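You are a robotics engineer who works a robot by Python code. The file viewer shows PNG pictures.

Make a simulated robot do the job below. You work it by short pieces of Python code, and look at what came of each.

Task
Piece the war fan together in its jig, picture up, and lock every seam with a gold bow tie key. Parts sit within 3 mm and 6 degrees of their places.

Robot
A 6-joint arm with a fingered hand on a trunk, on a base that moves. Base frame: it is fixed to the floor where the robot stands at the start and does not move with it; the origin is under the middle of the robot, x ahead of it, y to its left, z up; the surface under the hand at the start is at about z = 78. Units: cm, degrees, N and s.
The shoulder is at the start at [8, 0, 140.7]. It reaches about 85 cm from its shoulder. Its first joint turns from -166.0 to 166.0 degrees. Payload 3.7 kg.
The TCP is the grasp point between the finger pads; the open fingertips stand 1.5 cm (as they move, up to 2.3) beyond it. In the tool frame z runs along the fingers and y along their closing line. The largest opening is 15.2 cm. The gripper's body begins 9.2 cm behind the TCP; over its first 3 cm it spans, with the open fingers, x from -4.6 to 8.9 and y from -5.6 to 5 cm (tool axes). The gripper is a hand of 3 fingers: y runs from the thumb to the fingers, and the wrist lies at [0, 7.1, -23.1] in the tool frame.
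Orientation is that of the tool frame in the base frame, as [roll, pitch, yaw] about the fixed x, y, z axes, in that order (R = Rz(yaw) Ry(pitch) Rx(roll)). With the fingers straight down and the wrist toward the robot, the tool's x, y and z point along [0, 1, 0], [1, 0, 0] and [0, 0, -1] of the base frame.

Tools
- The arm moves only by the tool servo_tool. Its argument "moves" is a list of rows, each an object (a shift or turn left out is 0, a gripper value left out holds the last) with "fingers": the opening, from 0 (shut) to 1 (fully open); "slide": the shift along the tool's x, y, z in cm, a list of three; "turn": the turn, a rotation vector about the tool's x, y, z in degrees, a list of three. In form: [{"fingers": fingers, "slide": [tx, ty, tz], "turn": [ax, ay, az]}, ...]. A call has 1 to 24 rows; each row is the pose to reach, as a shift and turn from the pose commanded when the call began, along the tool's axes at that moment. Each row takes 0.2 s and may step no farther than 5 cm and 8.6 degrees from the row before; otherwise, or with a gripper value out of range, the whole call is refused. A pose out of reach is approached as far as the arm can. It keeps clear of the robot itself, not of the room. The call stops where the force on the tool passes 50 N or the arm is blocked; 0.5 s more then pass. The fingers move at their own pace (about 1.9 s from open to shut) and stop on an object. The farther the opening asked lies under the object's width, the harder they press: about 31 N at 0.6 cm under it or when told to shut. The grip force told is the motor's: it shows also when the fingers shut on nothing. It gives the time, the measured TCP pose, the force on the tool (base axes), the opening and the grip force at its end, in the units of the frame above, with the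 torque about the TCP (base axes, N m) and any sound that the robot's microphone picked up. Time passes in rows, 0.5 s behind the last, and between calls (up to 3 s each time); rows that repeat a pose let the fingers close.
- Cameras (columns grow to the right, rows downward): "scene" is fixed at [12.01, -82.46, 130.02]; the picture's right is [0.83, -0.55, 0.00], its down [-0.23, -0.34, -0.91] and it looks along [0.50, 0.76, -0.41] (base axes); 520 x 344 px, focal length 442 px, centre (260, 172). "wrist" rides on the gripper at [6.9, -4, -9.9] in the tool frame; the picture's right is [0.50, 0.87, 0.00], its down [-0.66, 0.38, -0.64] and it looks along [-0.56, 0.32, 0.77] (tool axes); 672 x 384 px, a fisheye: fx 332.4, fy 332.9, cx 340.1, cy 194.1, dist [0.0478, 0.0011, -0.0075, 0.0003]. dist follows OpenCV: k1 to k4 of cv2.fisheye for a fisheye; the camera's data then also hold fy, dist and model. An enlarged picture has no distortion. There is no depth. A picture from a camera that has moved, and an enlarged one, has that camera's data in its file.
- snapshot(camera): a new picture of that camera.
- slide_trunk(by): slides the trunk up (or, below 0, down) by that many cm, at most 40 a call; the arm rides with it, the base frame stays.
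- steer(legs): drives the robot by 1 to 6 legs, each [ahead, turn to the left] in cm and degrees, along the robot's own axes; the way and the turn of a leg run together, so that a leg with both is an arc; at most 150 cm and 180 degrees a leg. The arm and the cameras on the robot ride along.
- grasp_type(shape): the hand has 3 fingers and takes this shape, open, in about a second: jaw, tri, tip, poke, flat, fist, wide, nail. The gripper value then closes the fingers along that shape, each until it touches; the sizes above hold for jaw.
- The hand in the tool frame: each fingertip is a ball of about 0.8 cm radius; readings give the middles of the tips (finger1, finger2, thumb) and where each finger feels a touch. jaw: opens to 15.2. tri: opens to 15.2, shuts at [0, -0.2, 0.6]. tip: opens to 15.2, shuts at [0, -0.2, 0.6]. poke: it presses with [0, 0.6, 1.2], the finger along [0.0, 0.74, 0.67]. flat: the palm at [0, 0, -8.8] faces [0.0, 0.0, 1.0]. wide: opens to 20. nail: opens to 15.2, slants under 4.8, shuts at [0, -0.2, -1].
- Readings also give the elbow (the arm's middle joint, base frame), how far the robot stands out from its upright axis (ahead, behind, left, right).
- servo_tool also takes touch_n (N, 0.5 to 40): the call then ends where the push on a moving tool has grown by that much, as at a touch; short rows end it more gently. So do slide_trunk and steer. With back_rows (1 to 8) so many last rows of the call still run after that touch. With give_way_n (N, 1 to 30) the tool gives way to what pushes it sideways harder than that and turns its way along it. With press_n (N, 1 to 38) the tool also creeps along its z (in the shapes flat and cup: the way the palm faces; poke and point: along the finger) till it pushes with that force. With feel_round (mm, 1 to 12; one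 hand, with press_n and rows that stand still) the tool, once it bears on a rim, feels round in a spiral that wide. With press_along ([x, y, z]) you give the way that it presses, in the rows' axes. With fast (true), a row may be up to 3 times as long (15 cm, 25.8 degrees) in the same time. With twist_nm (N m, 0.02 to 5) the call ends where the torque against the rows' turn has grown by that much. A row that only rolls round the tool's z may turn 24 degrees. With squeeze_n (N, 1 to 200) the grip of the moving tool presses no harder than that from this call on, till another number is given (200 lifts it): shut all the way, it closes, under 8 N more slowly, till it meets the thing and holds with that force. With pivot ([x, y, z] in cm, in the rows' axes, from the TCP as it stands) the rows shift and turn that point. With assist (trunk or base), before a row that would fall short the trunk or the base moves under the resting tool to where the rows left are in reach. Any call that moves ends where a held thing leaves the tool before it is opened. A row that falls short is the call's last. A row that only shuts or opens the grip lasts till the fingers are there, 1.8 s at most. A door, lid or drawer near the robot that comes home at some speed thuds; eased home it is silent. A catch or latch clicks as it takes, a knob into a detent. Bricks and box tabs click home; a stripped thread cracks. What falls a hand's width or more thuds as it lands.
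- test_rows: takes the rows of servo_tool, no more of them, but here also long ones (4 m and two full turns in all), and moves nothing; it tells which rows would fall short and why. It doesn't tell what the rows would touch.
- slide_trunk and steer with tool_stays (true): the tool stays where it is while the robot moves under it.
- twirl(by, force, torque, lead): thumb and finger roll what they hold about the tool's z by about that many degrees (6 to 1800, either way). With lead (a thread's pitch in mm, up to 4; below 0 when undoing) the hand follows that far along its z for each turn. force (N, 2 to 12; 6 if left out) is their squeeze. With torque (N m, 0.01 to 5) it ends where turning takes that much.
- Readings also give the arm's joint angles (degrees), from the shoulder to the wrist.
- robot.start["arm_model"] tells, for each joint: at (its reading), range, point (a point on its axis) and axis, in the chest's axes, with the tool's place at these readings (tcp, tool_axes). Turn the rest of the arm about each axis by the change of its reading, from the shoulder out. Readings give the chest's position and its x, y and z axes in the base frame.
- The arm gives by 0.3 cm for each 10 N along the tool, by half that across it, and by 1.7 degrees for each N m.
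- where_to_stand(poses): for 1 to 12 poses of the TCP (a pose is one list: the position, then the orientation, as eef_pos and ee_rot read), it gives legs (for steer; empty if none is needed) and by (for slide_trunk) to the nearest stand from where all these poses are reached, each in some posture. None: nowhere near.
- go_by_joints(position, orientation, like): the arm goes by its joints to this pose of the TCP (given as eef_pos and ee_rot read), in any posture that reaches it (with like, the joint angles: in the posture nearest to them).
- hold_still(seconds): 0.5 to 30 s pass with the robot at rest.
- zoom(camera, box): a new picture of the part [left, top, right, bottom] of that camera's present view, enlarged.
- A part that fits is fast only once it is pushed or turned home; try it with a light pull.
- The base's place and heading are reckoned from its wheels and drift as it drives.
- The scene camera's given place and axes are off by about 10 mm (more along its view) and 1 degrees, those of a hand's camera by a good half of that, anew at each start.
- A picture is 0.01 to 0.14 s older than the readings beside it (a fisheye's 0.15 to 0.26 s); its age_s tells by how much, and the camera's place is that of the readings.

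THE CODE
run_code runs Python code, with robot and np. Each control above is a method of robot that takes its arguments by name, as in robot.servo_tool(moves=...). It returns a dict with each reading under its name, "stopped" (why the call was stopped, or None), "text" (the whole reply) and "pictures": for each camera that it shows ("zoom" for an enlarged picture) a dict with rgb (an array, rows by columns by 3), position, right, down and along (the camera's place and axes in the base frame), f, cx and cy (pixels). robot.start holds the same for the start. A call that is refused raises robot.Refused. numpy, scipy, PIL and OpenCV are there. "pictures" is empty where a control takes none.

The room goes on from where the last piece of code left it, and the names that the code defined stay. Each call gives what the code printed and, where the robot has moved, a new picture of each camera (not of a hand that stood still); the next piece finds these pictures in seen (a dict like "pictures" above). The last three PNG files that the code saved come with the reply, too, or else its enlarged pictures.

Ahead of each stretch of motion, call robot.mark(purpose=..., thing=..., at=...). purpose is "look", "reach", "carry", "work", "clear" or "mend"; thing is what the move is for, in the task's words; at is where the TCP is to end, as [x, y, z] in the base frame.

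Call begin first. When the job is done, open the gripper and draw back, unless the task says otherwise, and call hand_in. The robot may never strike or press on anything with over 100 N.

Request:
begin()

```text
The code runs in /workdir/runs/start0.
time: 0.0
eef_pos: [51.85, 29.94, 105.77]
ee_rot: [-179.9, 0.1, 90.1]
wrist_force: [0.0, 0.0, -0.6]
torque: [0.01, 0.01, 0.0]
gripper_width: 15.2
grip_force: 0.1
shape: jaw
fingertips: [[7.39, 4.18, 0.59], [-7.31, 4.15, 0.55], [0.04, -8.44, 0.56]]
joint angles: [-30.4, 77.7, 0.0, 2.3, 20.9, -114.4, 33.2]
elbow: [37.22, 17.18, 136.7]
trunk travel left (down, up): [-76.8, 7.2]
robot x, y, heading: [-0.25, 0.1, -0.3]
stands out: [65.2, 26.8, 39.5, 30.4]
chest position: [-0.04, -0.08, 140.82]
chest axes: [[1.0, 0.0, 0.0], [0.0, 1.0, -0.0001], [0.0, 0.0001, 1.0]]
at 0 s; pictures: scene, wrist
```

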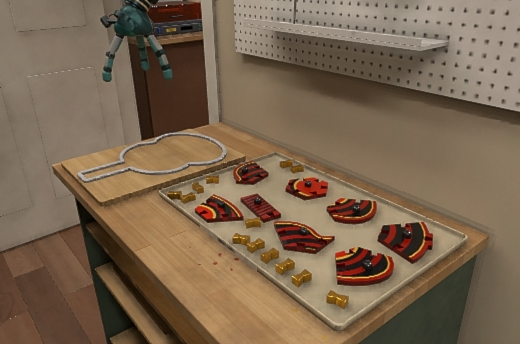

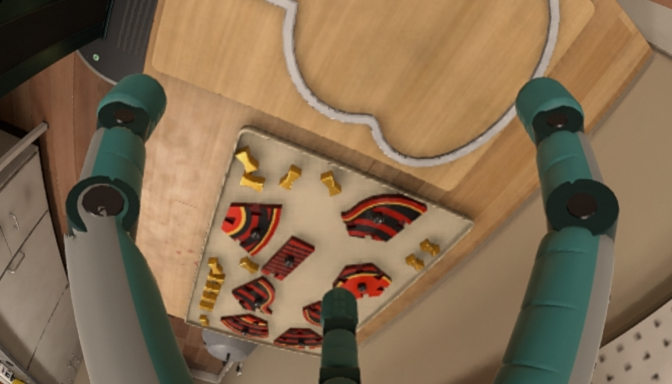

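```python
import numpy as np, cv2
from PIL import Image
print(robot.start.keys())
for k,v in robot.start.items():
    if k not in('pictures','text'): print(k,v)
for c,p in robot.start['pictures'].items():
    print(c,{k:(v if k!='rgb' else v.shape) for k,v in p.items()})
z1=robot.zoom(camera='scene',box=[60,110,260,230])
z2=robot.zoom(camera='scene',box=[160,140,360,260])
z3=robot.zoom(camera='scene',box=[260,180,470,330])
print({k:(v if k!='rgb' else v.shape) for k,v in z1['pictures']['zoom'].items()})
```

```text
dict_keys(['stopped', 'text', 'time', 'eef_pos', 'ee_rot', 'wrist_force', 'torque', 'gripper_width', 'grip_force', 'shape', 'fingertips', 'joint angles', 'elbow', 'trunk travel left (down, up)', 'robot x, y, heading', 'stands out', 'chest position', 'chest axes', 'pictures', 'arm_model'])
stopped None
time 0.0
eef_pos [51.85, 29.94, 105.77]
ee_rot [-179.9, 0.1, 90.1]
wrist_force [0.0, 0.0, -0.6]
torque [0.01, 0.01, 0.0]
gripper_width 15.2
grip_force 0.1
shape jaw
fingertips [[7.39, 4.18, 0.59], [-7.31, 4.15, 0.55], [0.04, -8.44, 0.56]]
joint angles [-30.4, 77.7, 0.0, 2.3, 20.9, -114.4, 33.2]
elbow [37.22, 17.18, 136.7]
trunk travel left (down, up) [-76.8, 7.2]
robot x, y, heading [-0.25, 0.1, -0.3]
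stands out [65.2, 26.8, 39.5, 30.4]
chest position [-0.04, -0.08, 140.82]
chest axes [[1.0, 0.0, 0.0], [0.0, 1.0, -0.0001], [0.0, 0.0001, 1.0]]
arm_model {'at': [-30.39, 77.66, 0.0, 2.29, 20.92, -114.44, 33.17], 'range': [[-164.0, 164.0], [-66.0, 124.0], [0.0, 0.0], [2.0, 147.0], [-164.0, 164.0], [-115.0, 55.0], [-172.0, 172.0]], 'point': [[7.99, -0.02, 9.83], [7.99, -0.02, 0.01], [16.62, 5.04, -2.18], [37.4, 17.23, -3.86], [43.99, 21.09, -8.77], [59.1, 29.96, -11.88], [54.59, 29.95, -17.23]], 'axis': [[0.0, 0.0001, -1.0], [0.5059, -0.8626, -0.0001], [0.0, 0.0, 0.0], [0.5059, -0.8626, -0.0001], [0.8494, 0.4981, -0.1744], [0.4188, -0.8372, -0.3517], [-0.6439, -0.0006, -0.7651]], 'slides': [False, False, False, False, False, False, False], 'tcp': [52.0, 29.94, -34.93], 'tool_axes': [[-0.0002, 1.0, -0.0007], [1.0, 0.0002, -0.0014], [-0.0014, -0.0007, -1.0]]}
scene {'position': array([ 12.01, -82.46, 130.02]), 'right': array([ 0.8334, -0.5527,  0.    ]), 'down': array([-0.2284, -0.3443, -0.9106]), 'along': array([ 0.5033,  0.7589, -0.4132]), 'f': 441.7, 'cx': 260.0, 'cy': 172.0, 'age_s': 0.079, 'rgb': (344, 520, 3)}
wrist {'position': array([ 47.97,  36.77, 115.82]), 'right': array([ 0.8652,  0.5014, -0.002 ]), 'down': array([ 0.3847, -0.6613,  0.644 ]), 'along': array([ 0.3215, -0.558 , -0.7651]), 'f': 332.4, 'cx': 340.1, 'cy': 194.1, 'fy': 332.9, 'dist': array([ 0.0478,  0.0011, -0.0075,  0.0003]), 'model': 'fisheye', 'age_s': 0.181, 'rgb': (384, 672, 3)}
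{'position': array([ 12.01, -82.46, 130.02]), 'right': array([ 0.8334, -0.5527,  0.    ]), 'down': array([-0.2284, -0.3443, -0.9106]), 'along': array([ 0.5033,  0.7589, -0.4132]), 'f': 1148.4, 'cx': 520.0, 'cy': 177.2, 'age_s': 0.079, 'rgb': (344, 520, 3)}
at 0 s; pictures: 002_zoom.png, 003_zoom.png, 004_zoom.png
```

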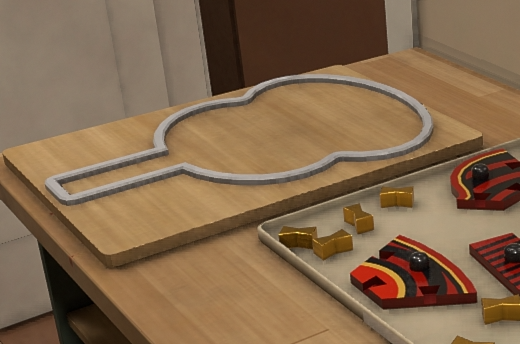

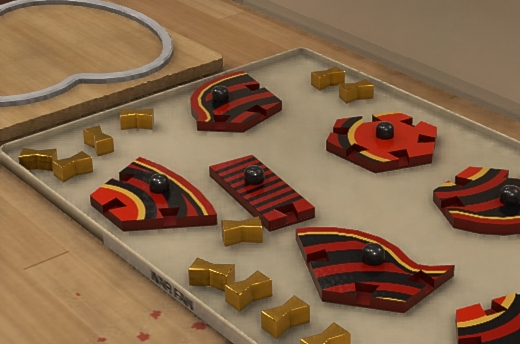

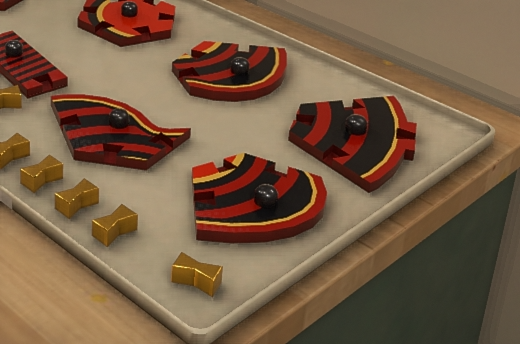

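```python
import numpy as np, cv2, pickle, os
from PIL import Image
from scipy.spatial.transform import Rotation as Rot
def proj(p,P):
    P=np.asarray(P,float); d=P-p['position']
    x=d@p['right']; y=d@p['down']; z=d@p['along']
    if p.get('model')=='fisheye':
        r=np.hypot(x,y); th=np.arctan2(r,z); k=p['dist']
        td=th*(1+k[0]*th**2+k[1]*th**4+k[2]*th**6+k[3]*th**8)
        s=td/np.maximum(r,1e-9)
        return np.stack([p['cx']+p['f']*x*s,p['cy']+p['fy']*y*s],-1)
    z=np.where(z>0.1,z,1e-6)
    return np.stack([p['cx']+p['f']*x/z,p['cy']+p.get('fy',p['f'])*y/z],-1)
def ray(p,uv):
    uv=np.asarray(uv,float)
    a=(uv[...,0]-p['cx'])/p['f']; b=(uv[...,1]-p['cy'])/p.get('fy',p['f'])
    if p.get('model')=='fisheye':
        td=np.hypot(a,b); th=td.copy(); k=p['dist']
        for i in range(20): th=td/(1+k[0]*th**2+k[1]*th**4+k[2]*th**6+k[3]*th**8)
        s=np.sin(th)/np.maximum(td,1e-9); a=a*s;b=b*s;c=np.cos(th)
    else: c=np.ones_like(a)
    d=a[...,None]*p['right']+b[...,None]*p['down']+c[...,None]*p['along']
    return d/np.linalg.norm(d,axis=-1,keepdims=True)
def hit(p,uv,z):
    d=ray(p,uv); t=(z-p['position'][2])/d[...,2]
    return p['position']+d*t[...,None]
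def tiles(cam,box,w,h,ov=0.15):
    out=[]
    l,t,r,b=box
    nx=max(1,int(np.ceil((r-l-w)/(w*(1-ov))))+1); ny=max(1,int(np.ceil((b-t-h)/(h*(1-ov))))+1)
    for y in np.linspace(t,b-h,ny):
        for x in np.linspace(l,r-w,nx):
            z=robot.zoom(camera=cam,box=[int(x),int(y),int(x)+w,int(y)+h])
            out.append(z['pictures']['zoom'])
    return out
sc0=tiles('scene',[45,120,480,340],87,58)
print(len(sc0), {k:(v if k!='rgb' else v.shape) for k,v in sc0[0].items()})
def ortho(ps,xr,yr,z,s):
    # picture: right = -y , up = +x
    xs=np.arange(xr[1],xr[0],-1/s); ys=np.arange(yr[1],yr[0],-1/s)
    X,Y=np.meshgrid(xs,ys,indexing='ij'); P=np.stack([X,Y,np.full_like(X,z)],-1)
    acc=np.zeros(X.shape+(3,)); W=np.zeros(X.shape)
    for p in ps:
        uv=proj(p,P).astype(np.float32); h,w=p['rgb'].shape[:2]
        m=np.minimum(np.minimum(uv[...,0],w-1-uv[...,0]),np.minimum(uv[...,1],h-1-uv[...,1])).clip(0,40)
        if m.max()<=0: continue
        im=cv2.remap(p['rgb'],uv[...,0]-0.5,uv[...,1]-0.5,cv2.INTER_CUBIC,borderMode=cv2.BORDER_REPLICATE)
        acc+=im*m[...,None]; W+=m
    return (acc/np.maximum(W,1e-6)[...,None]).clip(0,255).astype(np.uint8)
def grid(im,xr,yr,s,step=5):
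    im=im.copy()
    for x in np.arange(np.ceil(xr[0]/step)*step,xr[1],step):
        v=int(round((xr[1]-x)*s)); cv2.line(im,(0,v),(12,v),(0,255,255),1); cv2.putText(im,'%g'%x,(14,v+4),0,0.4,(0,255,255),1)
        for y in np.arange(np.ceil(yr[0]/step)*step,yr[1],step):
            u=int(round((yr[1]-y)*s)); cv2.drawMarker(im,(u,v),(0,255,255),0,5,1)
    for y in np.arange(np.ceil(yr[0]/step)*step,yr[1],step):
        u=int(round((yr[1]-y)*s)); cv2.putText(im,'%g'%y,(u-8,14),0,0.4,(0,255,255),1)
    return im
def save(im,n): Image.fromarray(im).save(n)
xr=(30,90);yr=(-50,55)
o=ortho(sc0,xr,yr,79.3,14); save(grid(o,xr,yr,14),'o.png')
```

```text
30 {'position': array([ 12.01, -82.46, 130.02]), 'right': array([ 0.8334, -0.5527,  0.    ]), 'down': array([-0.2284, -0.3443, -0.9106]), 'along': array([ 0.5033,  0.7589, -0.4132]), 'f': 2619.8, 'cx': 1277.2, 'cy': 308.4, 'age_s': 0.079, 'rgb': (344, 520, 3)}
at 0 s; pictures: o.png
```

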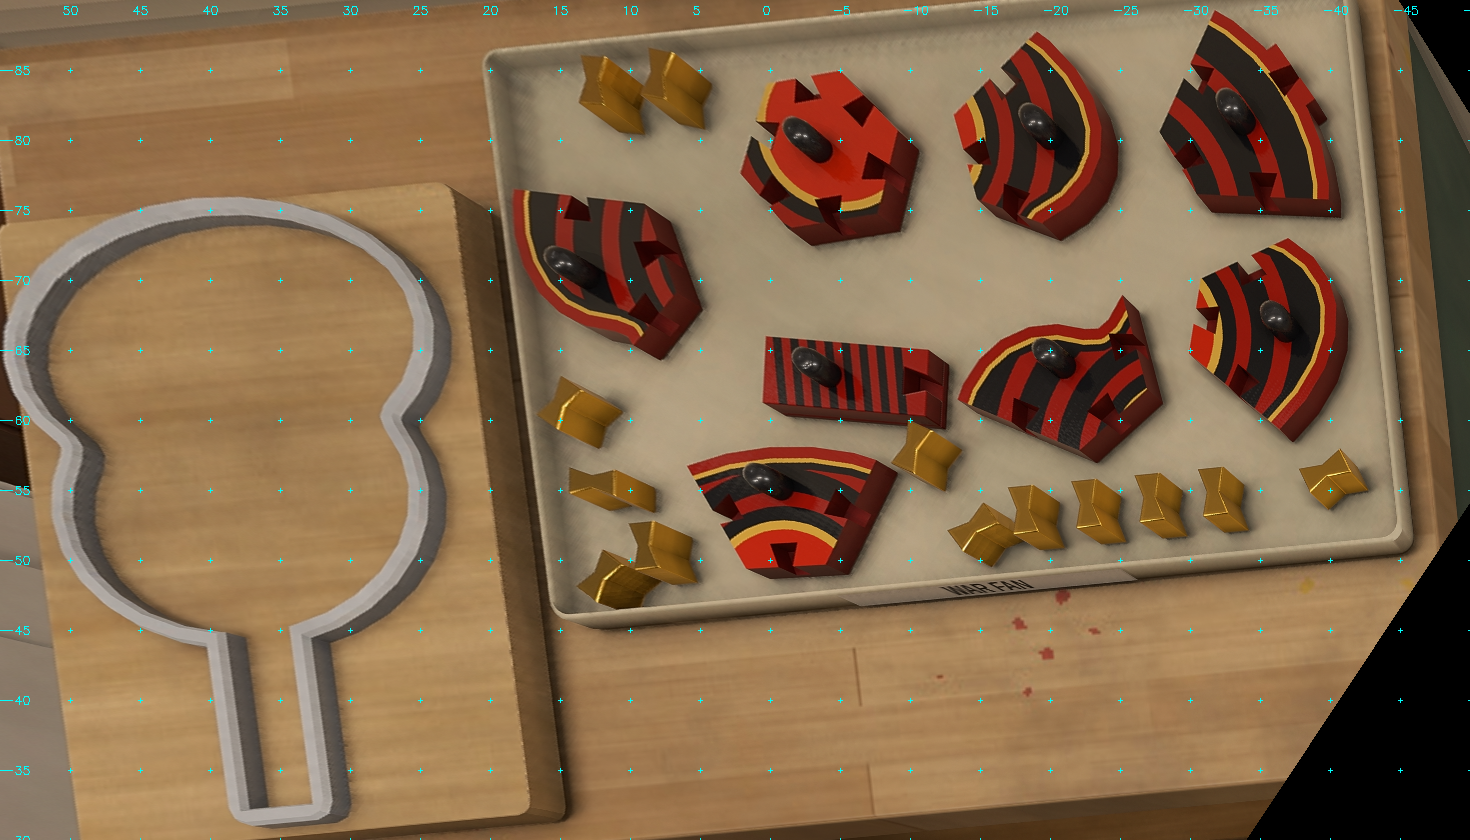

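```python
wr0=tiles('wrist',[150,0,600,360],112,64)
print(len(wr0)); print({k:(v if k!='rgb' else v.shape) for k,v in wr0[0].items()})
print({k:(v if k!='rgb' else v.shape) for k,v in wr0[10].items()})
o=ortho(wr0,xr,yr,79.3,14); save(grid(o,xr,yr,14),'o.png')
```

```text
35
{'position': array([ 47.97,  36.77, 115.82]), 'right': array([ 0.8652,  0.5014, -0.002 ]), 'down': array([ 0.3847, -0.6613,  0.644 ]), 'along': array([ 0.3215, -0.558 , -0.7651]), 'f': 1453.3, 'cx': 1034.8, 'cy': 1165.3, 'age_s': 0.181, 'rgb': (672, 672, 3)}
{'position': array([ 47.97,  36.77, 115.82]), 'right': array([ 0.8652,  0.5014, -0.002 ]), 'down': array([ 0.3847, -0.6613,  0.644 ]), 'along': array([ 0.3215, -0.558 , -0.7651]), 'f': 1640.2, 'cx': 1064.6, 'cy': 685.4, 'age_s': 0.181, 'rgb': (672, 672, 3)}
at 0 s; pictures: o.png
```

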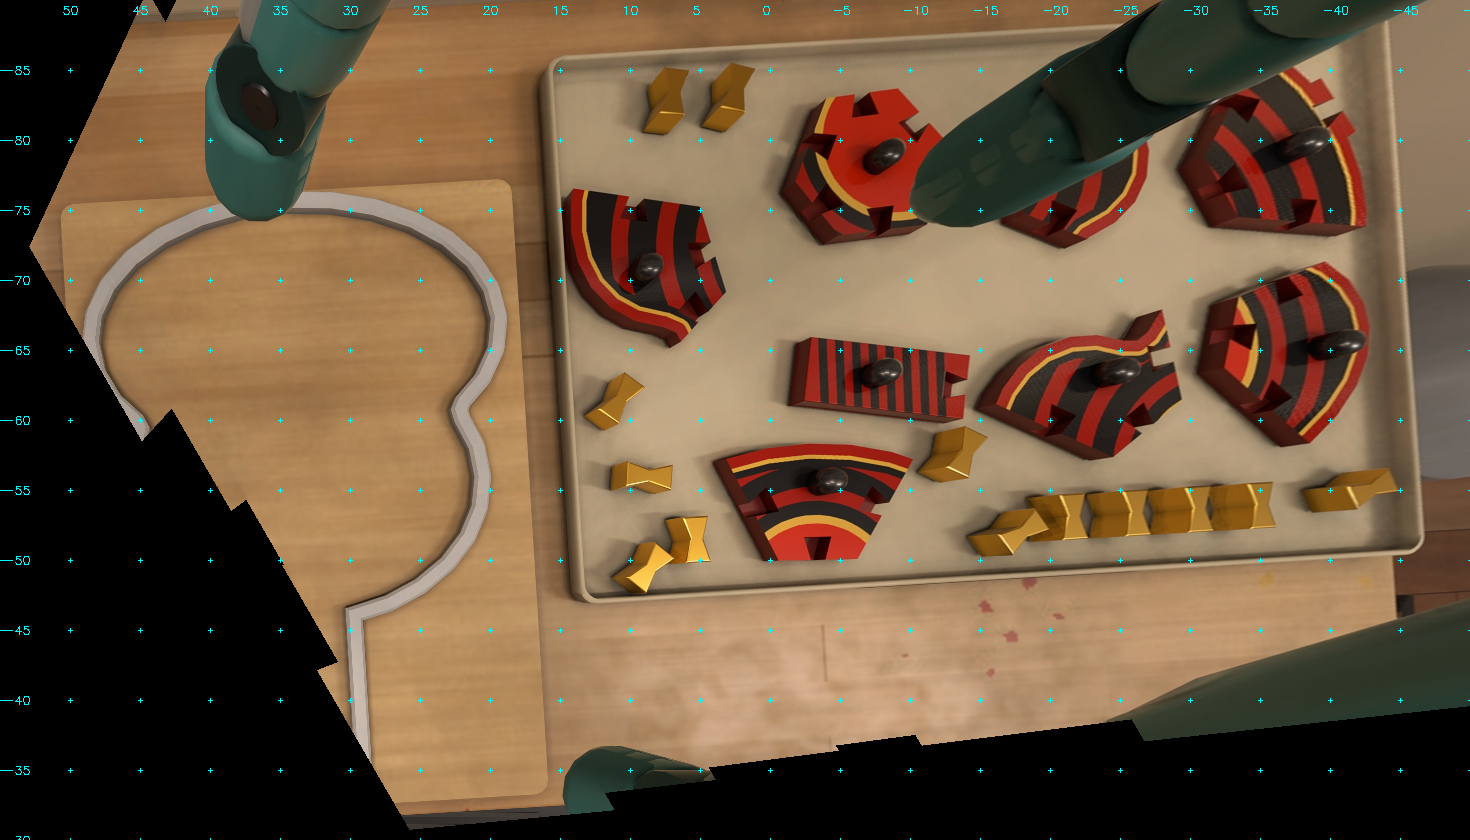

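```python
def o2w(px,xr,yr,s,z): return np.array([xr[1]-px[1]/s, yr[1]-px[0]/s, z])
def tri(cs,ps):
    A=np.zeros((3,3));b=np.zeros(3)
    for c,p in zip(cs,ps):
        d=(p-c)/np.linalg.norm(p-c); M=np.eye(3)-np.outer(d,d); A+=M;b+=M@c
    X=np.linalg.solve(A,b)
    e=[np.linalg.norm(np.cross(X-c,(p-c)/np.linalg.norm(p-c))) for c,p in zip(cs,ps)]
    return X.round(2),np.round(e,2)
for n,a,b in [('spot',(1047,653),(1011,636)),('spot',(1019,623),(985,606)),('jig',(381,415),(451,410)),('jigneck',(290,627),(346,608)),('handle',(766,337),(800,338)),('piece',(688,466),(720,461)),('board',(445,183),(505,180)),('pc',(513,190),(573,189)),('pc2',(1123,295),(1162,310))]:
    print(n,*tri([sc0[0]['position'],wr0[0]['position']],[o2w(a,xr,yr,14,79.3),o2w(b,xr,yr,14,79.3)]))
o=ortho(sc0,(44,92),(-15,22),79.3,26); save(grid(o,(44,92),(-15,22),26),'o1.png')
o=ortho(sc0,(44,92),(-47,-10),79.3,26); save(grid(o,(44,92),(-47,-10),26),'o2.png')
o=ortho(wr0,(44,88),(-20,22),79.3,26); save(grid(o,(44,88),(-20,22),26),'o3.png')
```

```text
spot [ 44.25 -18.53  78.3 ] [0.25 0.25]
spot [ 46.43 -16.53  78.35] [0.27 0.27]
jig [59.29 23.81 81.33] [0.69 0.69]
jigneck [45.48 30.85 80.67] [1.19 1.19]
handle [65.22 -1.05 80.2 ] [0.18 0.18]
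piece [56.46  4.58 80.15] [0.4 0.4]
board [75.25 19.97 81.08] [0.38 0.38]
pc [74.75 15.32 81.02] [0.32 0.32]
pc2 [ 67.52 -26.46  80.31] [0.19 0.19]
at 0 s; pictures: o1.png, o2.png, o3.png
```

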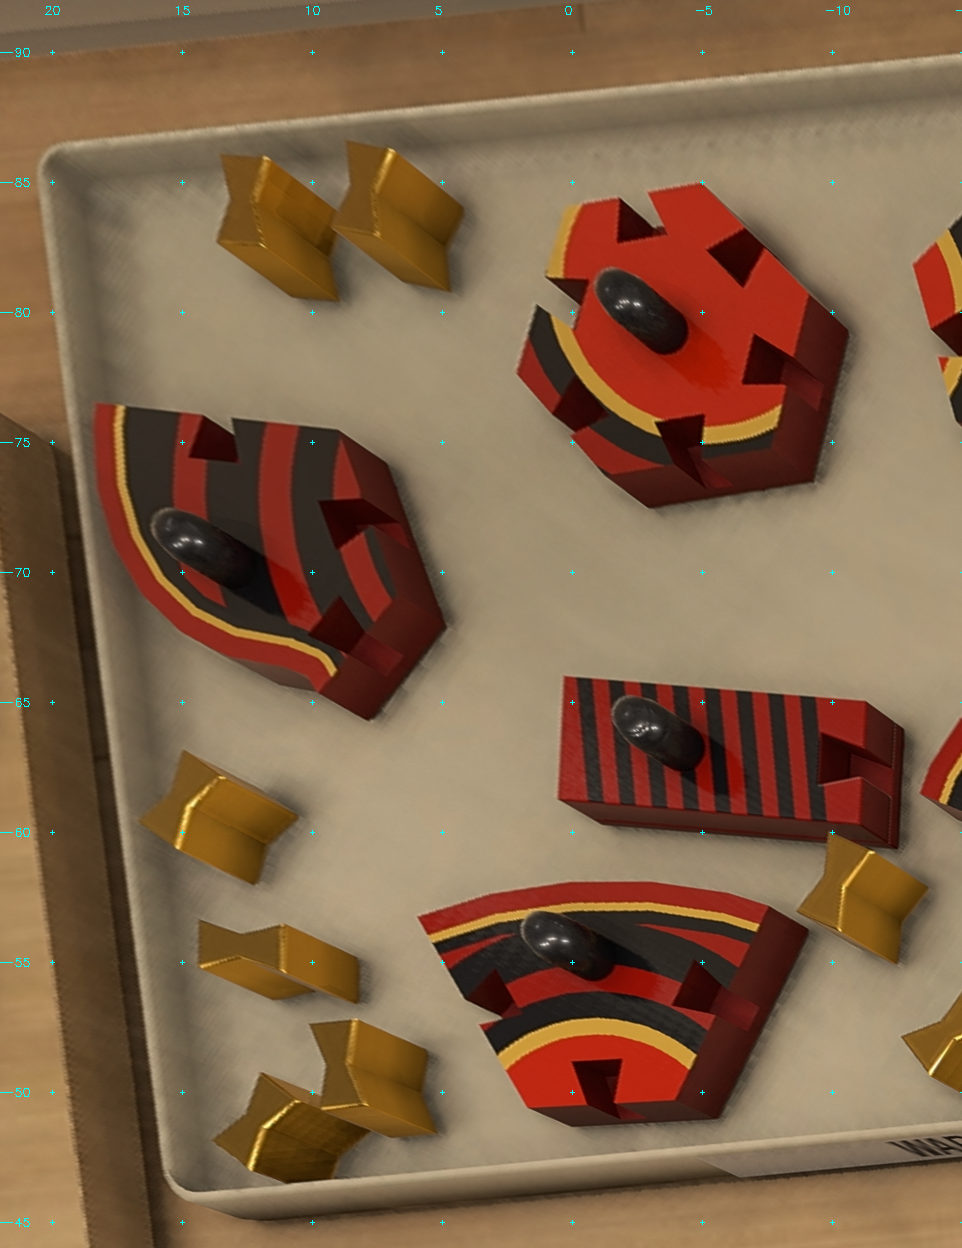

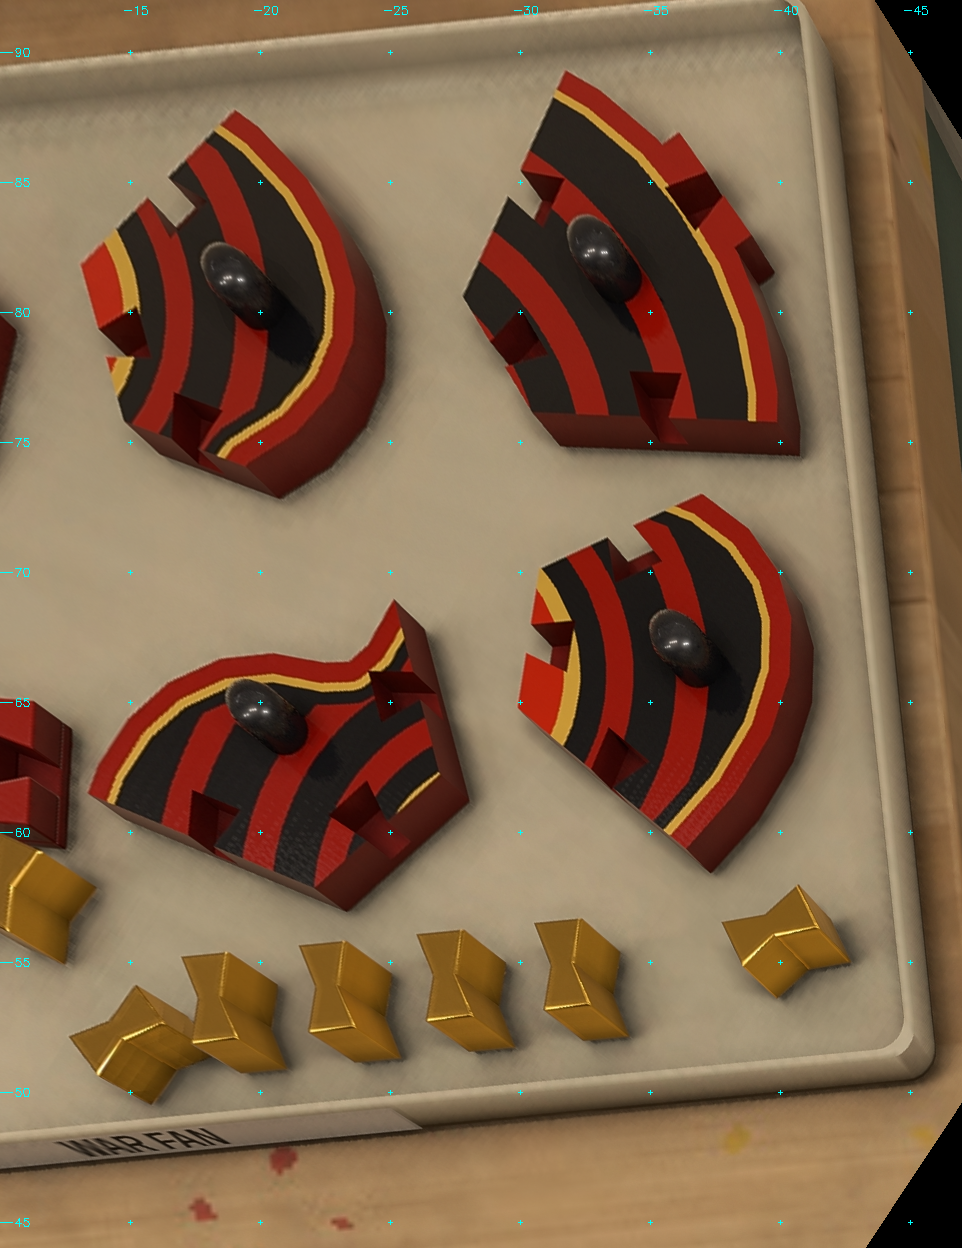

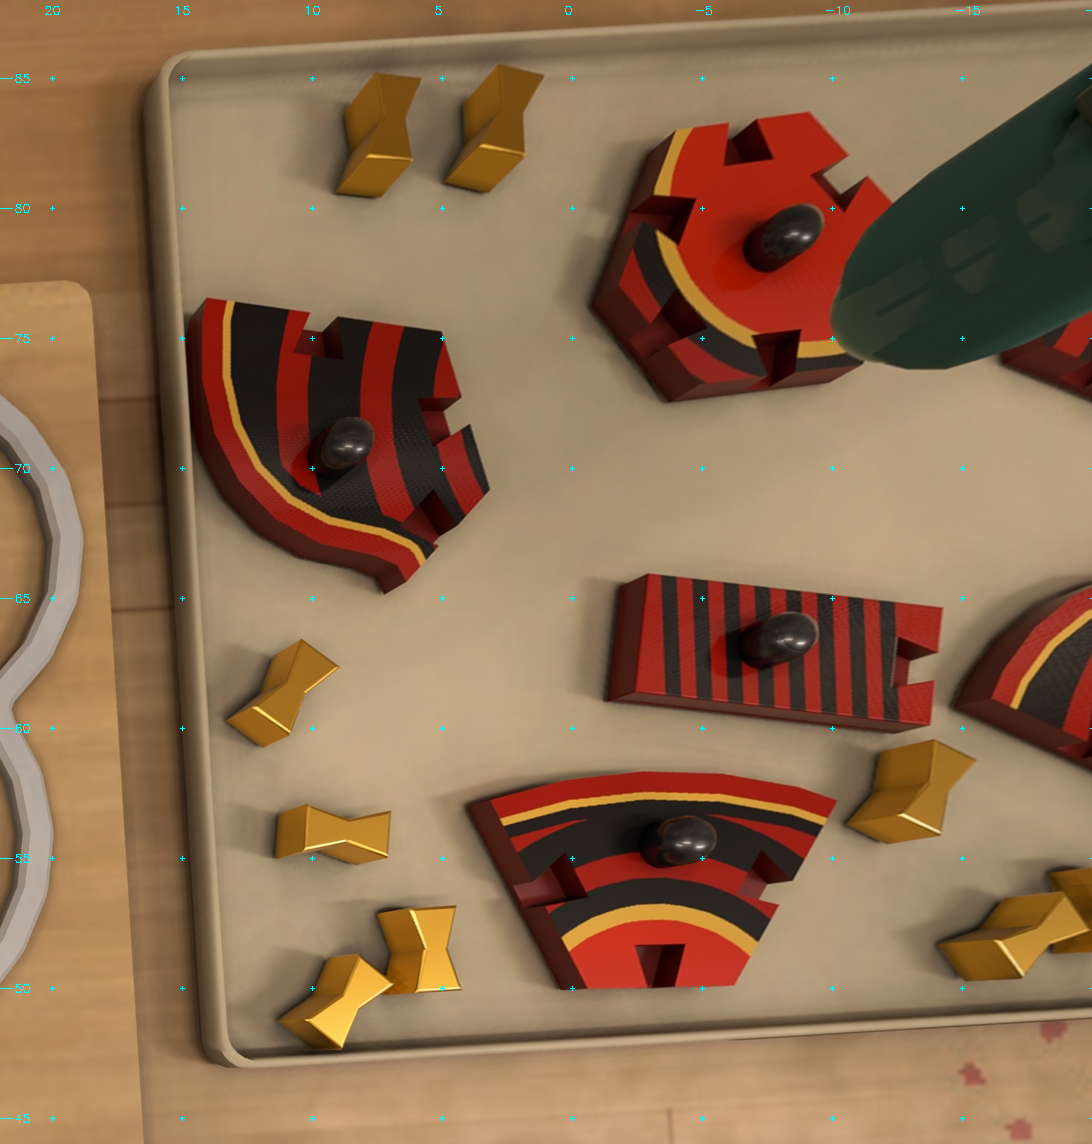

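```python
z=robot.zoom(camera='wrist',box=[0,0,224,128])
z=robot.zoom(camera='scene',box=[30,150,330,344])
p=robot.start['pictures']['scene']
for uv in [(53,167),(110,235),(200,343),(489,235),(215,122)]:
    print(uv,hit(p,uv,78).round(1))
for yaw in (-90,-45,0,90,180):
  for pos in ([79,-34,82],[81,8,81],[77,-5,82],[70,34,83],[62,45,83],[38,32,83]):
    r=robot.where_to_stand(poses=[pos+[180,0,yaw]])
    print(yaw,pos,r['text'].replace('\n',' | '))
```

```text
(53, 167) [26.9 49.5 78. ]
(110, 235) [30.   3.5 78. ]
(200, 343) [ 32.5 -34.9  78. ]
(489, 235) [ 98.5 -41.9  78. ]
(215, 122) [86.5 60.8 78. ]
-90 [79, -34, 82] legs: [[0.0, -68.2], [80.78, 0.0], [0.0, 83.2]] | by: -30.0
-90 [81, 8, 81] legs: None | by: None
-90 [77, -5, 82] legs: [[0.0, 45.0], [10.61, 0.0], [0.0, -45.0]] | by: -30.0
-90 [70, 34, 83] legs: [[0.0, 71.6], [23.72, 0.0], [0.0, -71.6]] | by: -30.0
-90 [62, 45, 83] legs: [[0.0, 71.6], [23.72, 0.0], [0.0, -71.6]] | by: -20.0
-90 [38, 32, 83] legs: [] | by: -10.0
-45 [79, -34, 82] legs: [[0.0, -65.6], [90.62, 0.0], [0.0, 80.6]] | by: -30.0
-45 [81, 8, 81] legs: None | by: None
-45 [77, -5, 82] legs: [[0.0, -45.0], [10.61, 0.0], [0.0, 45.0]] | by: -30.0
-45 [70, 34, 83] legs: [[0.0, 71.6], [23.72, 0.0], [0.0, -71.6]] | by: -30.0
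-45 [62, 45, 83] legs: [[0.0, 63.4], [16.77, 0.0], [0.0, -63.4]] | by: -30.0
-45 [38, 32, 83] legs: [[0.0, -90.0], [-7.5, 0.0], [0.0, 90.0]] | by: 0.0
0 [79, -34, 82] legs: [[0.0, -68.2], [80.78, 0.0], [0.0, 83.2]] | by: -30.0
0 [81, 8, 81] legs: None | by: None
0 [77, -5, 82] legs: None | by: None
0 [70, 34, 83] legs: [[0.0, 71.6], [23.72, 0.0], [0.0, -71.6]] | by: -30.0
0 [62, 45, 83] legs: [[0.0, 71.6], [23.72, 0.0], [0.0, -71.6]] | by: -30.0
0 [38, 32, 83] legs: [] | by: -10.0
90 [79, -34, 82] legs: None | by: None
90 [81, 8, 81] legs: None | by: None
90 [77, -5, 82] legs: None | by: None
90 [70, 34, 83] legs: None | by: None
90 [62, 45, 83] legs: [[0.0, 54.0], [102.01, 0.0], [0.0, -69.0]] | by: -10.0
90 [38, 32, 83] legs: None | by: None
180 [79, -34, 82] legs: None | by: None
180 [81, 8, 81] legs: None | by: None
180 [77, -5, 82] legs: None | by: None
180 [70, 34, 83] legs: [[0.0, 65.6], [90.62, 0.0], [0.0, -65.6]] | by: -30.0
180 [62, 45, 83] legs: [[0.0, 78.7], [76.49, 0.0], [0.0, -78.7]] | by: -20.0
180 [38, 32, 83] legs: [[0.0, -90.0], [-22.5, 0.0], [0.0, 90.0]] | by: 0.0
at 0 s; pictures: scene, wrist, 070_zoom.png, 071_zoom.png
```

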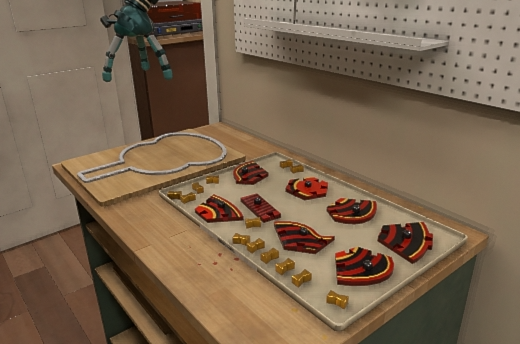

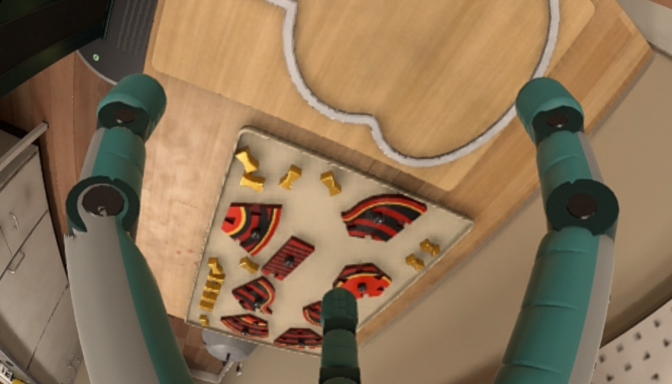

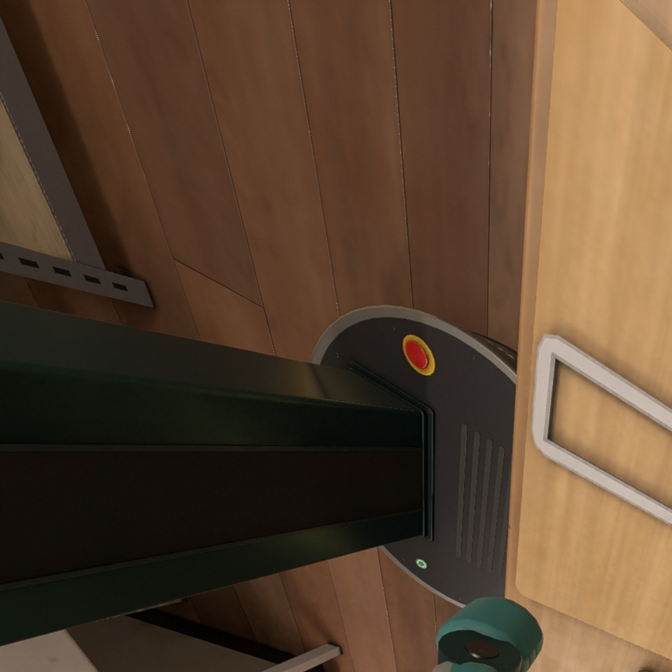

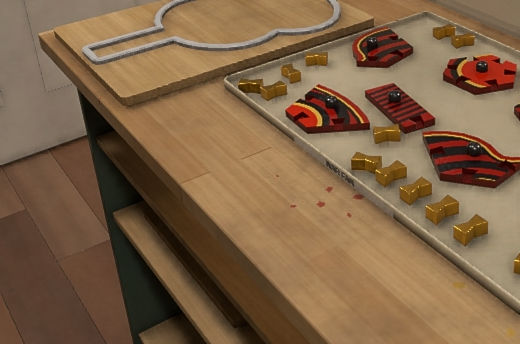

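```python
za=robot.zoom(camera='scene',box=[40,150,170,344])['pictures']['zoom']
zb=robot.zoom(camera='scene',box=[380,210,520,344])['pictures']['zoom']
wb=tiles('wrist',[40,0,200,128],112,64)
xr2=(-40,50);yr2=(-45,45)
o=ortho(wb,xr2,yr2,25,8); save(grid(o,xr2,yr2,8,10),'o1.png')
save(cv2.resize(za['rgb'],None,fx=2,fy=2),'o2.png'); save(cv2.resize(zb['rgb'],None,fx=2,fy=2),'o3.png')
print(za['rgb'].shape,zb['rgb'].shape)
```

```text
(344, 520, 3) (344, 520, 3)
at 0 s; pictures: o1.png, o2.png, o3.png
```

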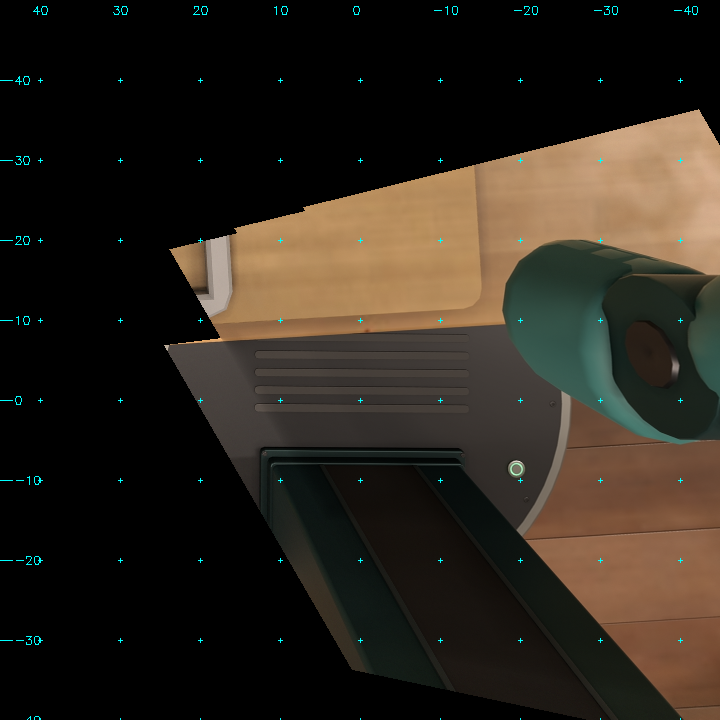

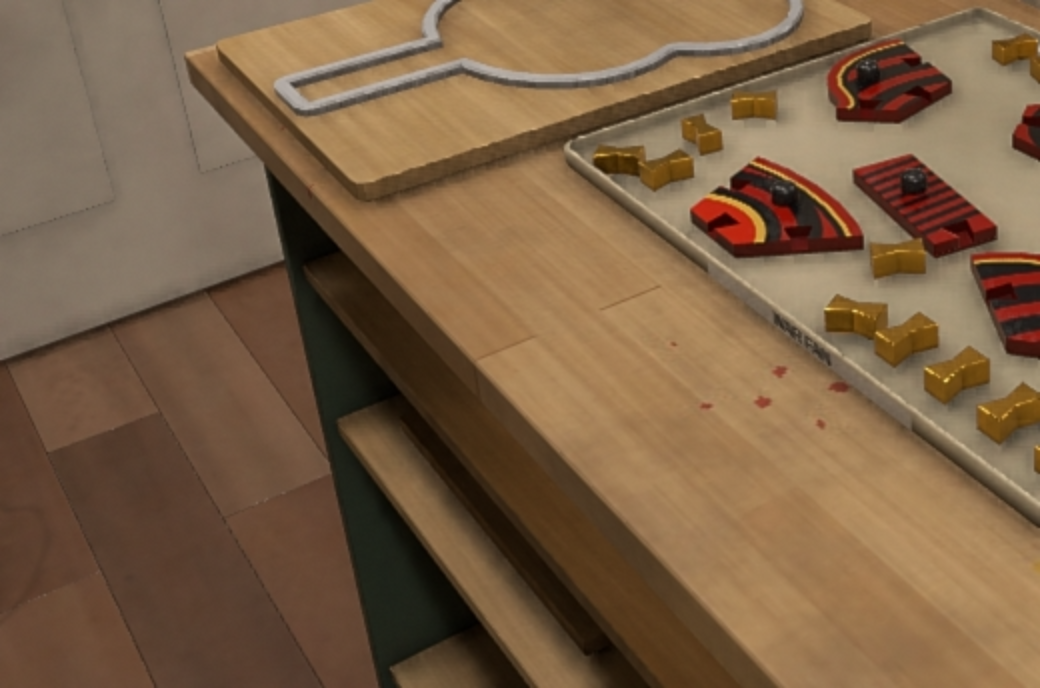

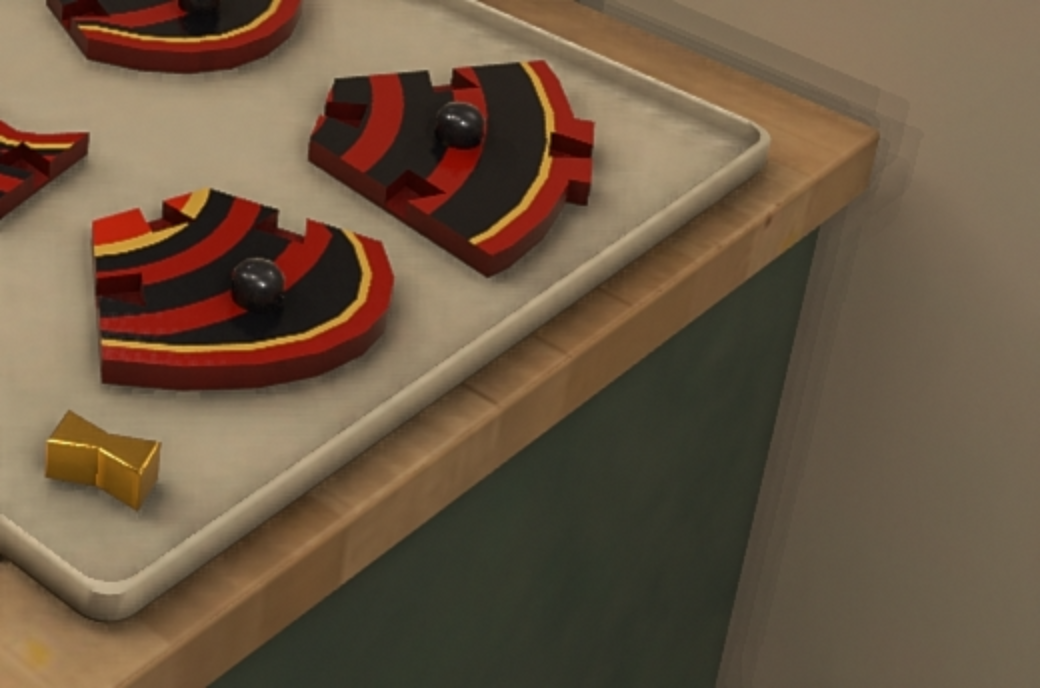

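```python
for uv in [(265,168),(310,330),(378,686),(303,267),(338,421),(390,667)]:
    d=ray(za,np.array(uv)/2)
    print(uv,[ (za['position']+d*(y-za['position'][1])/d[1]).round(1).tolist() for y in (44,47,50)])
print('corner',hit(za,np.array([186,54])/2,78).round(1), hit(za,np.array([478,358])/2,78).round(1),hit(zb,np.array([878,133])/2,78).round(1),hit(zb,np.array([110,680])/2,78).round(1))
for uv in [(818,228),(716,686)]:
    d=ray(zb,np.array(uv)/2)
    print(uv,[ (zb['position']+d*(y-zb['position'][1])/d[1]).round(1).tolist() for y in (-42,-40,-38)])
AM=robot.start['arm_model']
def fk(q,chest=np.zeros(3),Rc=np.eye(3),pts=False):
    T=np.eye(4); PP=[]
    for i in range(7):
        a=np.array(AM['axis'][i]); p=np.array(AM['point'][i])
        PP.append(chest+Rc@(T[:3,:3]@p+T[:3,3]))
        if i==2: continue
        Ri=Rot.from_rotvec(a/np.linalg.norm(a)*np.radians(q[i]-AM['at'][i])).as_matrix()
        Ti=np.eye(4);Ti[:3,:3]=Ri;Ti[:3,3]=p-Ri@p; T=T@Ti
    pos=chest+Rc@(T[:3,:3]@np.array(AM['tcp'])+T[:3,3]); R=Rc@T[:3,:3]@np.array(AM['tool_axes']).T
    return (pos,R,PP) if pts else (pos,R)
from scipy.optimize import least_squares
LO=np.array([r[0] for r in AM['range']]);HI=np.array([r[1] for r in AM['range']]); IDX=[0,1,3,4,5,6]
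def ik(pos,R,chest,q0,Rc=np.eye(3)):
    def f(x):
        q=np.zeros(7);q[IDX]=x; p,r=fk(q,chest,Rc)
        return np.r_[p-pos,20*Rot.from_matrix(r@R.T).as_rotvec()]
    s=least_squares(f,np.clip(np.array(q0,float)[IDX],LO[IDX]+.01,HI[IDX]-.01),bounds=(LO[IDX],HI[IDX]),xtol=1e-6,ftol=1e-6)
    q=np.zeros(7);q[IDX]=s.x
    return q,np.linalg.norm(s.fun)
def RY(yaw): return Rot.from_euler('xyz',[180,0,yaw],degrees=True).as_matrix()
ch=np.array([8,0,110.])
for yaw in range(-180,181,30):
    out=[]
    for q0 in ([0,60,0,60,0,-50,0],[0,60,0,60,0,-50,170],[0,60,0,60,0,-50,-170],[0,60,0,60,160,40,0]):
        q,e=ik(np.array([62,0,83.]),RY(yaw),ch,q0)
        if e<0.05 and not any(np.abs(q-o).max()<1 for o in out): out.append(q)
    print(yaw,[o.round(0).tolist() for o in out])
```

```text
(265, 168) [[30.3, 44.0, 69.4], [30.8, 47.0, 67.9], [31.2, 50.0, 66.5]]
(310, 330) [[31.4, 44.0, 53.0], [31.9, 47.0, 51.2], [32.3, 50.0, 49.4]]
(378, 686) [[31.4, 44.0, 11.4], [31.8, 47.0, 8.6], [32.3, 50.0, 5.8]]
(303, 267) [[31.8, 44.0, 59.3], [32.3, 47.0, 57.7], [32.7, 50.0, 56.0]]
(338, 421) [[32.3, 44.0, 42.9], [32.8, 47.0, 40.9], [33.2, 50.0, 38.8]]
(390, 667) [[32.8, 44.0, 13.1], [33.3, 47.0, 10.3], [33.8, 50.0, 7.5]]
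corner [27.  50.9 78. ] [32.4 -5.3 78. ] [ 98.  -42.1  78. ] [ 50.4 -46.6  78. ]
(818, 228) [[95.1, -42.0, 74.3], [99.2, -40.0, 71.5], [103.3, -38.0, 68.8]]
(716, 686) [[96.0, -42.0, 48.1], [100.1, -40.0, 44.0], [104.3, -38.0, 40.0]]
-180 []
-150 []
-120 [[-5.0, 38.0, 0.0, 112.0, -24.0, -113.0, -162.0]]
-90 []
-60 [[5.0, 38.0, 0.0, 112.0, 24.0, -113.0, 162.0]]
-30 []
0 []
30 []
60 []
90 []
120 []
150 []
180 []
at 0 s; pictures: none, as the robot has not moved
```

```python
TA=np.array(AM['tool_axes']).T; u_,s_,v_=np.linalg.svd(TA); TA=u_@v_
WT=TA.T@(np.array(AM['point'][5])-np.array(AM['tcp']))
P_=np.array(AM['point']); 
def _pl(v): return np.hypot(v[0],v[1]),v[2]
h1,v1=_pl(P_[3]-P_[1]); h2,v2=_pl(P_[5]-P_[3]); L1=np.hypot(h1,v1);L2=np.hypot(h2,v2)
A1=np.degrees(np.arctan2(v1,h1))-AM['at'][1]; A2=np.degrees(np.arctan2(v2,h2))-AM['at'][1]-AM['at'][3]
A5=np.degrees(np.arcsin(AM['axis'][4][2]))-AM['at'][1]-AM['at'][3]
def rx(a): a=np.radians(a);c,s=np.cos(a),np.sin(a);return np.array([[1,0,0],[0,c,-s],[0,s,c]])
def ry(a): a=np.radians(a);c,s=np.cos(a),np.sin(a);return np.array([[c,0,s],[0,1,0],[-s,0,c]])
def rz(a): a=np.radians(a);c,s=np.cos(a),np.sin(a);return np.array([[c,-s,0],[s,c,0],[0,0,1]])
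def Rfl(q): return rz(-q[0])@ry(-(A5+q[1]+q[3]))@rx(q[4])@ry(-q[5])@rx(q[6])
RF=Rfl(AM['at']).T@TA
def wrap(a): return (a+180)%360-180
def aik(pos,R,chest,head=0):
    Rc=rz(head); W=Rc.T@(np.asarray(pos)+R@WT-chest)-P_[1]; R=Rc.T@R
    r=np.hypot(W[0],W[1]); D=np.hypot(r,W[2]); b=np.degrees(np.arctan2(W[1],W[0]))
    c=(D*D-L1*L1-L2*L2)/(2*L1*L2)
    if c>1: return []
    out=[]
    for sg in (1,-1):
        e=sg*np.degrees(np.arccos(c)); a1=np.degrees(np.arctan2(W[2],r))-np.degrees(np.arctan2(L2*np.sin(np.radians(e)),L1+L2*np.cos(np.radians(e))))
        q2=a1-A1; q4=a1+e-A2-q2
        M=(rz(b)@ry(-(A5+q2+q4))).T@R@RF.T
        be=np.degrees(np.arccos(np.clip(M[0,0],-1,1)))
        q5=np.degrees(np.arctan2(M[1,0],-M[2,0])); q7=np.degrees(np.arctan2(M[0,1],M[0,2]))
        for (a5,a6,a7) in ((q5,-be,q7),(wrap(q5+180),be,wrap(q7+180))):
            q=np.array([-b,q2,0,q4,a5,a6,a7]); m=min((q-LO)[IDX].min(),(HI-q)[IDX].min())
            if m>0: out.append((q,m,D))
    return out
print(aik(np.array(AM['tcp']),TA,np.zeros(3)), WT,L1,L2)
for cz in (105,115,125,135,145):
  print('chest z',cz)
  for r in (35,40,45,50,55,58,61,64,66):
    s=''
    for phi in range(-180,181,10):
        so=[x for x in aik([8+r,0,82],RY(-90+phi),np.array([0,0,cz])) if x[0][5]<0]
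        s+='#' if so else '.'
    print('  ',r,s)
```

```text
[(array([ -30.39494682,   77.66000033,    0.        ,    2.28999922,
         20.92293031, -114.4382602 ,   33.17499747]), np.float64(0.28999921582300203), np.float64(60.43512720264597))] [ 2.44476456e-03  7.06772532e+00 -2.30599253e+01] 34.31453773548465 26.405743693370958
chest z 105
   35 .....................................
   40 .....................................
   45 .....................................
   50 ..............###...###..............
   55 ...........######...######...........
   58 .........########...########.........
   61 ..........########.########..........
   64 .............#####.#####.............
   66 ...............###.###...............
chest z 115
   35 ................#...#................
   40 ..............###...###..............
   45 ............#####...#####............
   50 ...........#######.#######...........
   55 .....#...#########.#########...#.....
   58 ........##########.##########........
   61 ...........#######.#######...........
   64 .............#####.#####.............
   66 ................##.##................
chest z 125
   35 ...........#######.#######...........
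   40 ..........########.########..........
   45 .........#########.#########.........
   50 #.......##########.##########.......#
   55 ........##########.##########........
   58 ..........########.########..........
   61 .............#####.#####.............
   64 .................#.#.................
   66 .....................................
chest z 135
   35 ........##########.##########........
   40 .......###########.###########.......
   45 .....#############.#############.....
   50 ........##########.##########........
   55 ............######.######............
   58 ..............####.####..............
   61 .....................................
   64 .....................................
   66 .....................................
chest z 145
   35 ##################.##################
   40 ....##############.##############....
   45 .........#########.#########.........
   50 ..............####.####..............
   55 .....................................
   58 .....................................
   61 .....................................
   64 .....................................
   66 .....................................
at 0 s; pictures: none, as the robot has not moved
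```

```python
def a1(px): return o2w(px,(44,92),(-15,22),26,79.3)[:2]
def a2(px): return o2w(px,(44,92),(-47,-10),26,79.3)[:2]
# corners: inner0, inner1 (hex edge), outer0 (joined to inner0), outer1
raw={'A':[a1(p) for p in [(340,430),(392,600),(95,403),(320,690)]],
 'C':[a1(p) for p in [(530,1107),(670,1100),(418,915),(768,905)]],
 'D':[a2(p) for p in [(80,263),(133,425),(235,110),(245,467)]],
 'E':[a2(p) for p in [(463,297),(533,412),(566,70),(777,422)]],
 'F':[a2(p) for p in [(315,885),(440,773),(88,792),(394,599)]],
 'G':[a2(p) for p in [(540,570),(518,708),(700,493),(686,843)]]}
hexv=[a1(p) for p in [(698,182),(808,295),(775,455),(612,477),(516,372),(567,205)]]
for k,v in raw.items(): print(k,'inner',np.linalg.norm(v[0]-v[1]).round(2),'s0',np.linalg.norm(v[0]-v[2]).round(2),'s1',np.linalg.norm(v[1]-v[3]).round(2))
print([np.linalg.norm(hexv[i]-hexv[(i+1)%6]).round(2) for i in range(6)])
def rigid(a,b,w=None):
    a=np.array(a);b=np.array(b); w=np.ones(len(a)) if w is None else np.array(w,float)
    ma=w@a/w.sum();mb=w@b/w.sum();A=a-ma;B=b-mb
    th=np.arctan2((w*(A[:,0]*B[:,1]-A[:,1]*B[:,0])).sum(),(w*(A*B).sum(1)).sum()); R=rz(np.degrees(th))[:2,:2]
    return np.r_[mb-R@ma,np.degrees(th)]
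def app(T,p): return np.asarray(p)@rz(T[2])[:2,:2].T+T[:2]
def inv(T): return np.r_[-rz(-T[2])[:2,:2]@T[:2],-T[2]]
def comp(T2,T1): return np.r_[app(T2,T1[:2]),wrap(T1[2]+T2[2])]
order={'C':(0,1),'D':(1,2),'A':(3,2),'E':(4,3),'F':(4,5),'G':(0,5)}
order['A']=(3,2); order['E']=(3,4); order['F']=(4,5)
TT={'B':np.zeros(3)}
for k,(i,j) in order.items():
    TT[k]=rigid(raw[k][:2],[hexv[i],hexv[j]])
    print(k,TT[k].round(1),app(TT[k],raw[k][2:]).round(1).tolist())
big=ortho(sc0,(30,92),(-47,55),79.3,14)
def w2px(P,xr,yr,s): P=np.asarray(P); return np.stack([(yr[1]-P[...,1])*s,(xr[1]-P[...,0])*s],-1)
outl={'A':[a1(p) for p in [(340,430),(392,600),(320,690),(280,668),(210,650),(140,590),(100,510),(95,403)]],
 'C':[a1(p) for p in [(530,1107),(670,1100),(768,905),(690,885),(570,882),(418,915)]],
 'D':[a2(p) for p in [(80,263),(133,425),(245,467),(320,405),(355,330),(350,255),(305,180),(235,110)]],
 'E':[a2(p) for p in [(463,297),(533,412),(777,422),(765,320),(735,247),(752,235),(680,133),(660,145),(566,70)]],
 'F':[a2(p) for p in [(315,885),(440,773),(394,599),(360,660),(270,652),(190,675),(125,725),(88,792)]],
 'G':[a2(p) for p in [(540,570),(518,708),(686,843),(760,750),(793,660),(785,575),(750,520),(700,493)]],'B':hexv}
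xa=(55,100);ya=(-28,18);s=16
can=np.full(((xa[1]-xa[0])*s,(ya[1]-ya[0])*s,3),200,np.uint8)
X,Y=np.meshgrid(np.arange(xa[1],xa[0],-1/s),np.arange(ya[1],ya[0],-1/s),indexing='ij')
for k in outl:
    Pw=app(inv(TT[k]),np.stack([X,Y],-1)); uv=w2px(Pw,(30,92),(-47,55),14).astype(np.float32)
    im=cv2.remap(big,uv[...,0],uv[...,1],cv2.INTER_LINEAR); m=np.zeros(X.shape,np.uint8)
    cv2.fillPoly(m,[w2px(app(TT[k],outl[k]),xa,ya,s).round().astype(np.int32)],1); can[m>0]=im[m>0]
save(can,'o.png')
```

```text
A inner 6.84 s0 9.48 s1 4.43
C inner 5.39 s0 8.55 s1 8.39
D inner 6.56 s0 8.38 s1 4.6
E inner 5.18 s0 9.59 s1 9.39
F inner 6.46 s0 9.44 s1 6.92
G inner 5.37 s0 6.83 s1 8.29
[np.float64(6.07), np.float64(6.28), np.float64(6.33), np.float64(5.47), np.float64(6.72), np.float64(5.12)]
C [ 50.9  30.9 -48.6] [[92.9, -7.8], [83.0, -17.0]]
D [ 16.2  42.9 -29.8] [[82.9, -17.2], [70.8, -10.7]]
A [ 70.2 -77.2  80.7] [[64.5, 1.3], [71.2, -11.0]]
E [ 158.2  -13.2 -168.9] [[64.4, 0.8], [76.2, 11.3]]
F [16.8 -8.9 31.2] [[76.4, 11.4], [88.8, 5.2]]
G [ 91.3  71.3 -71. ] [[80.2, -9.8], [76.3, 3.1]]
at 0 s; pictures: o.png
```

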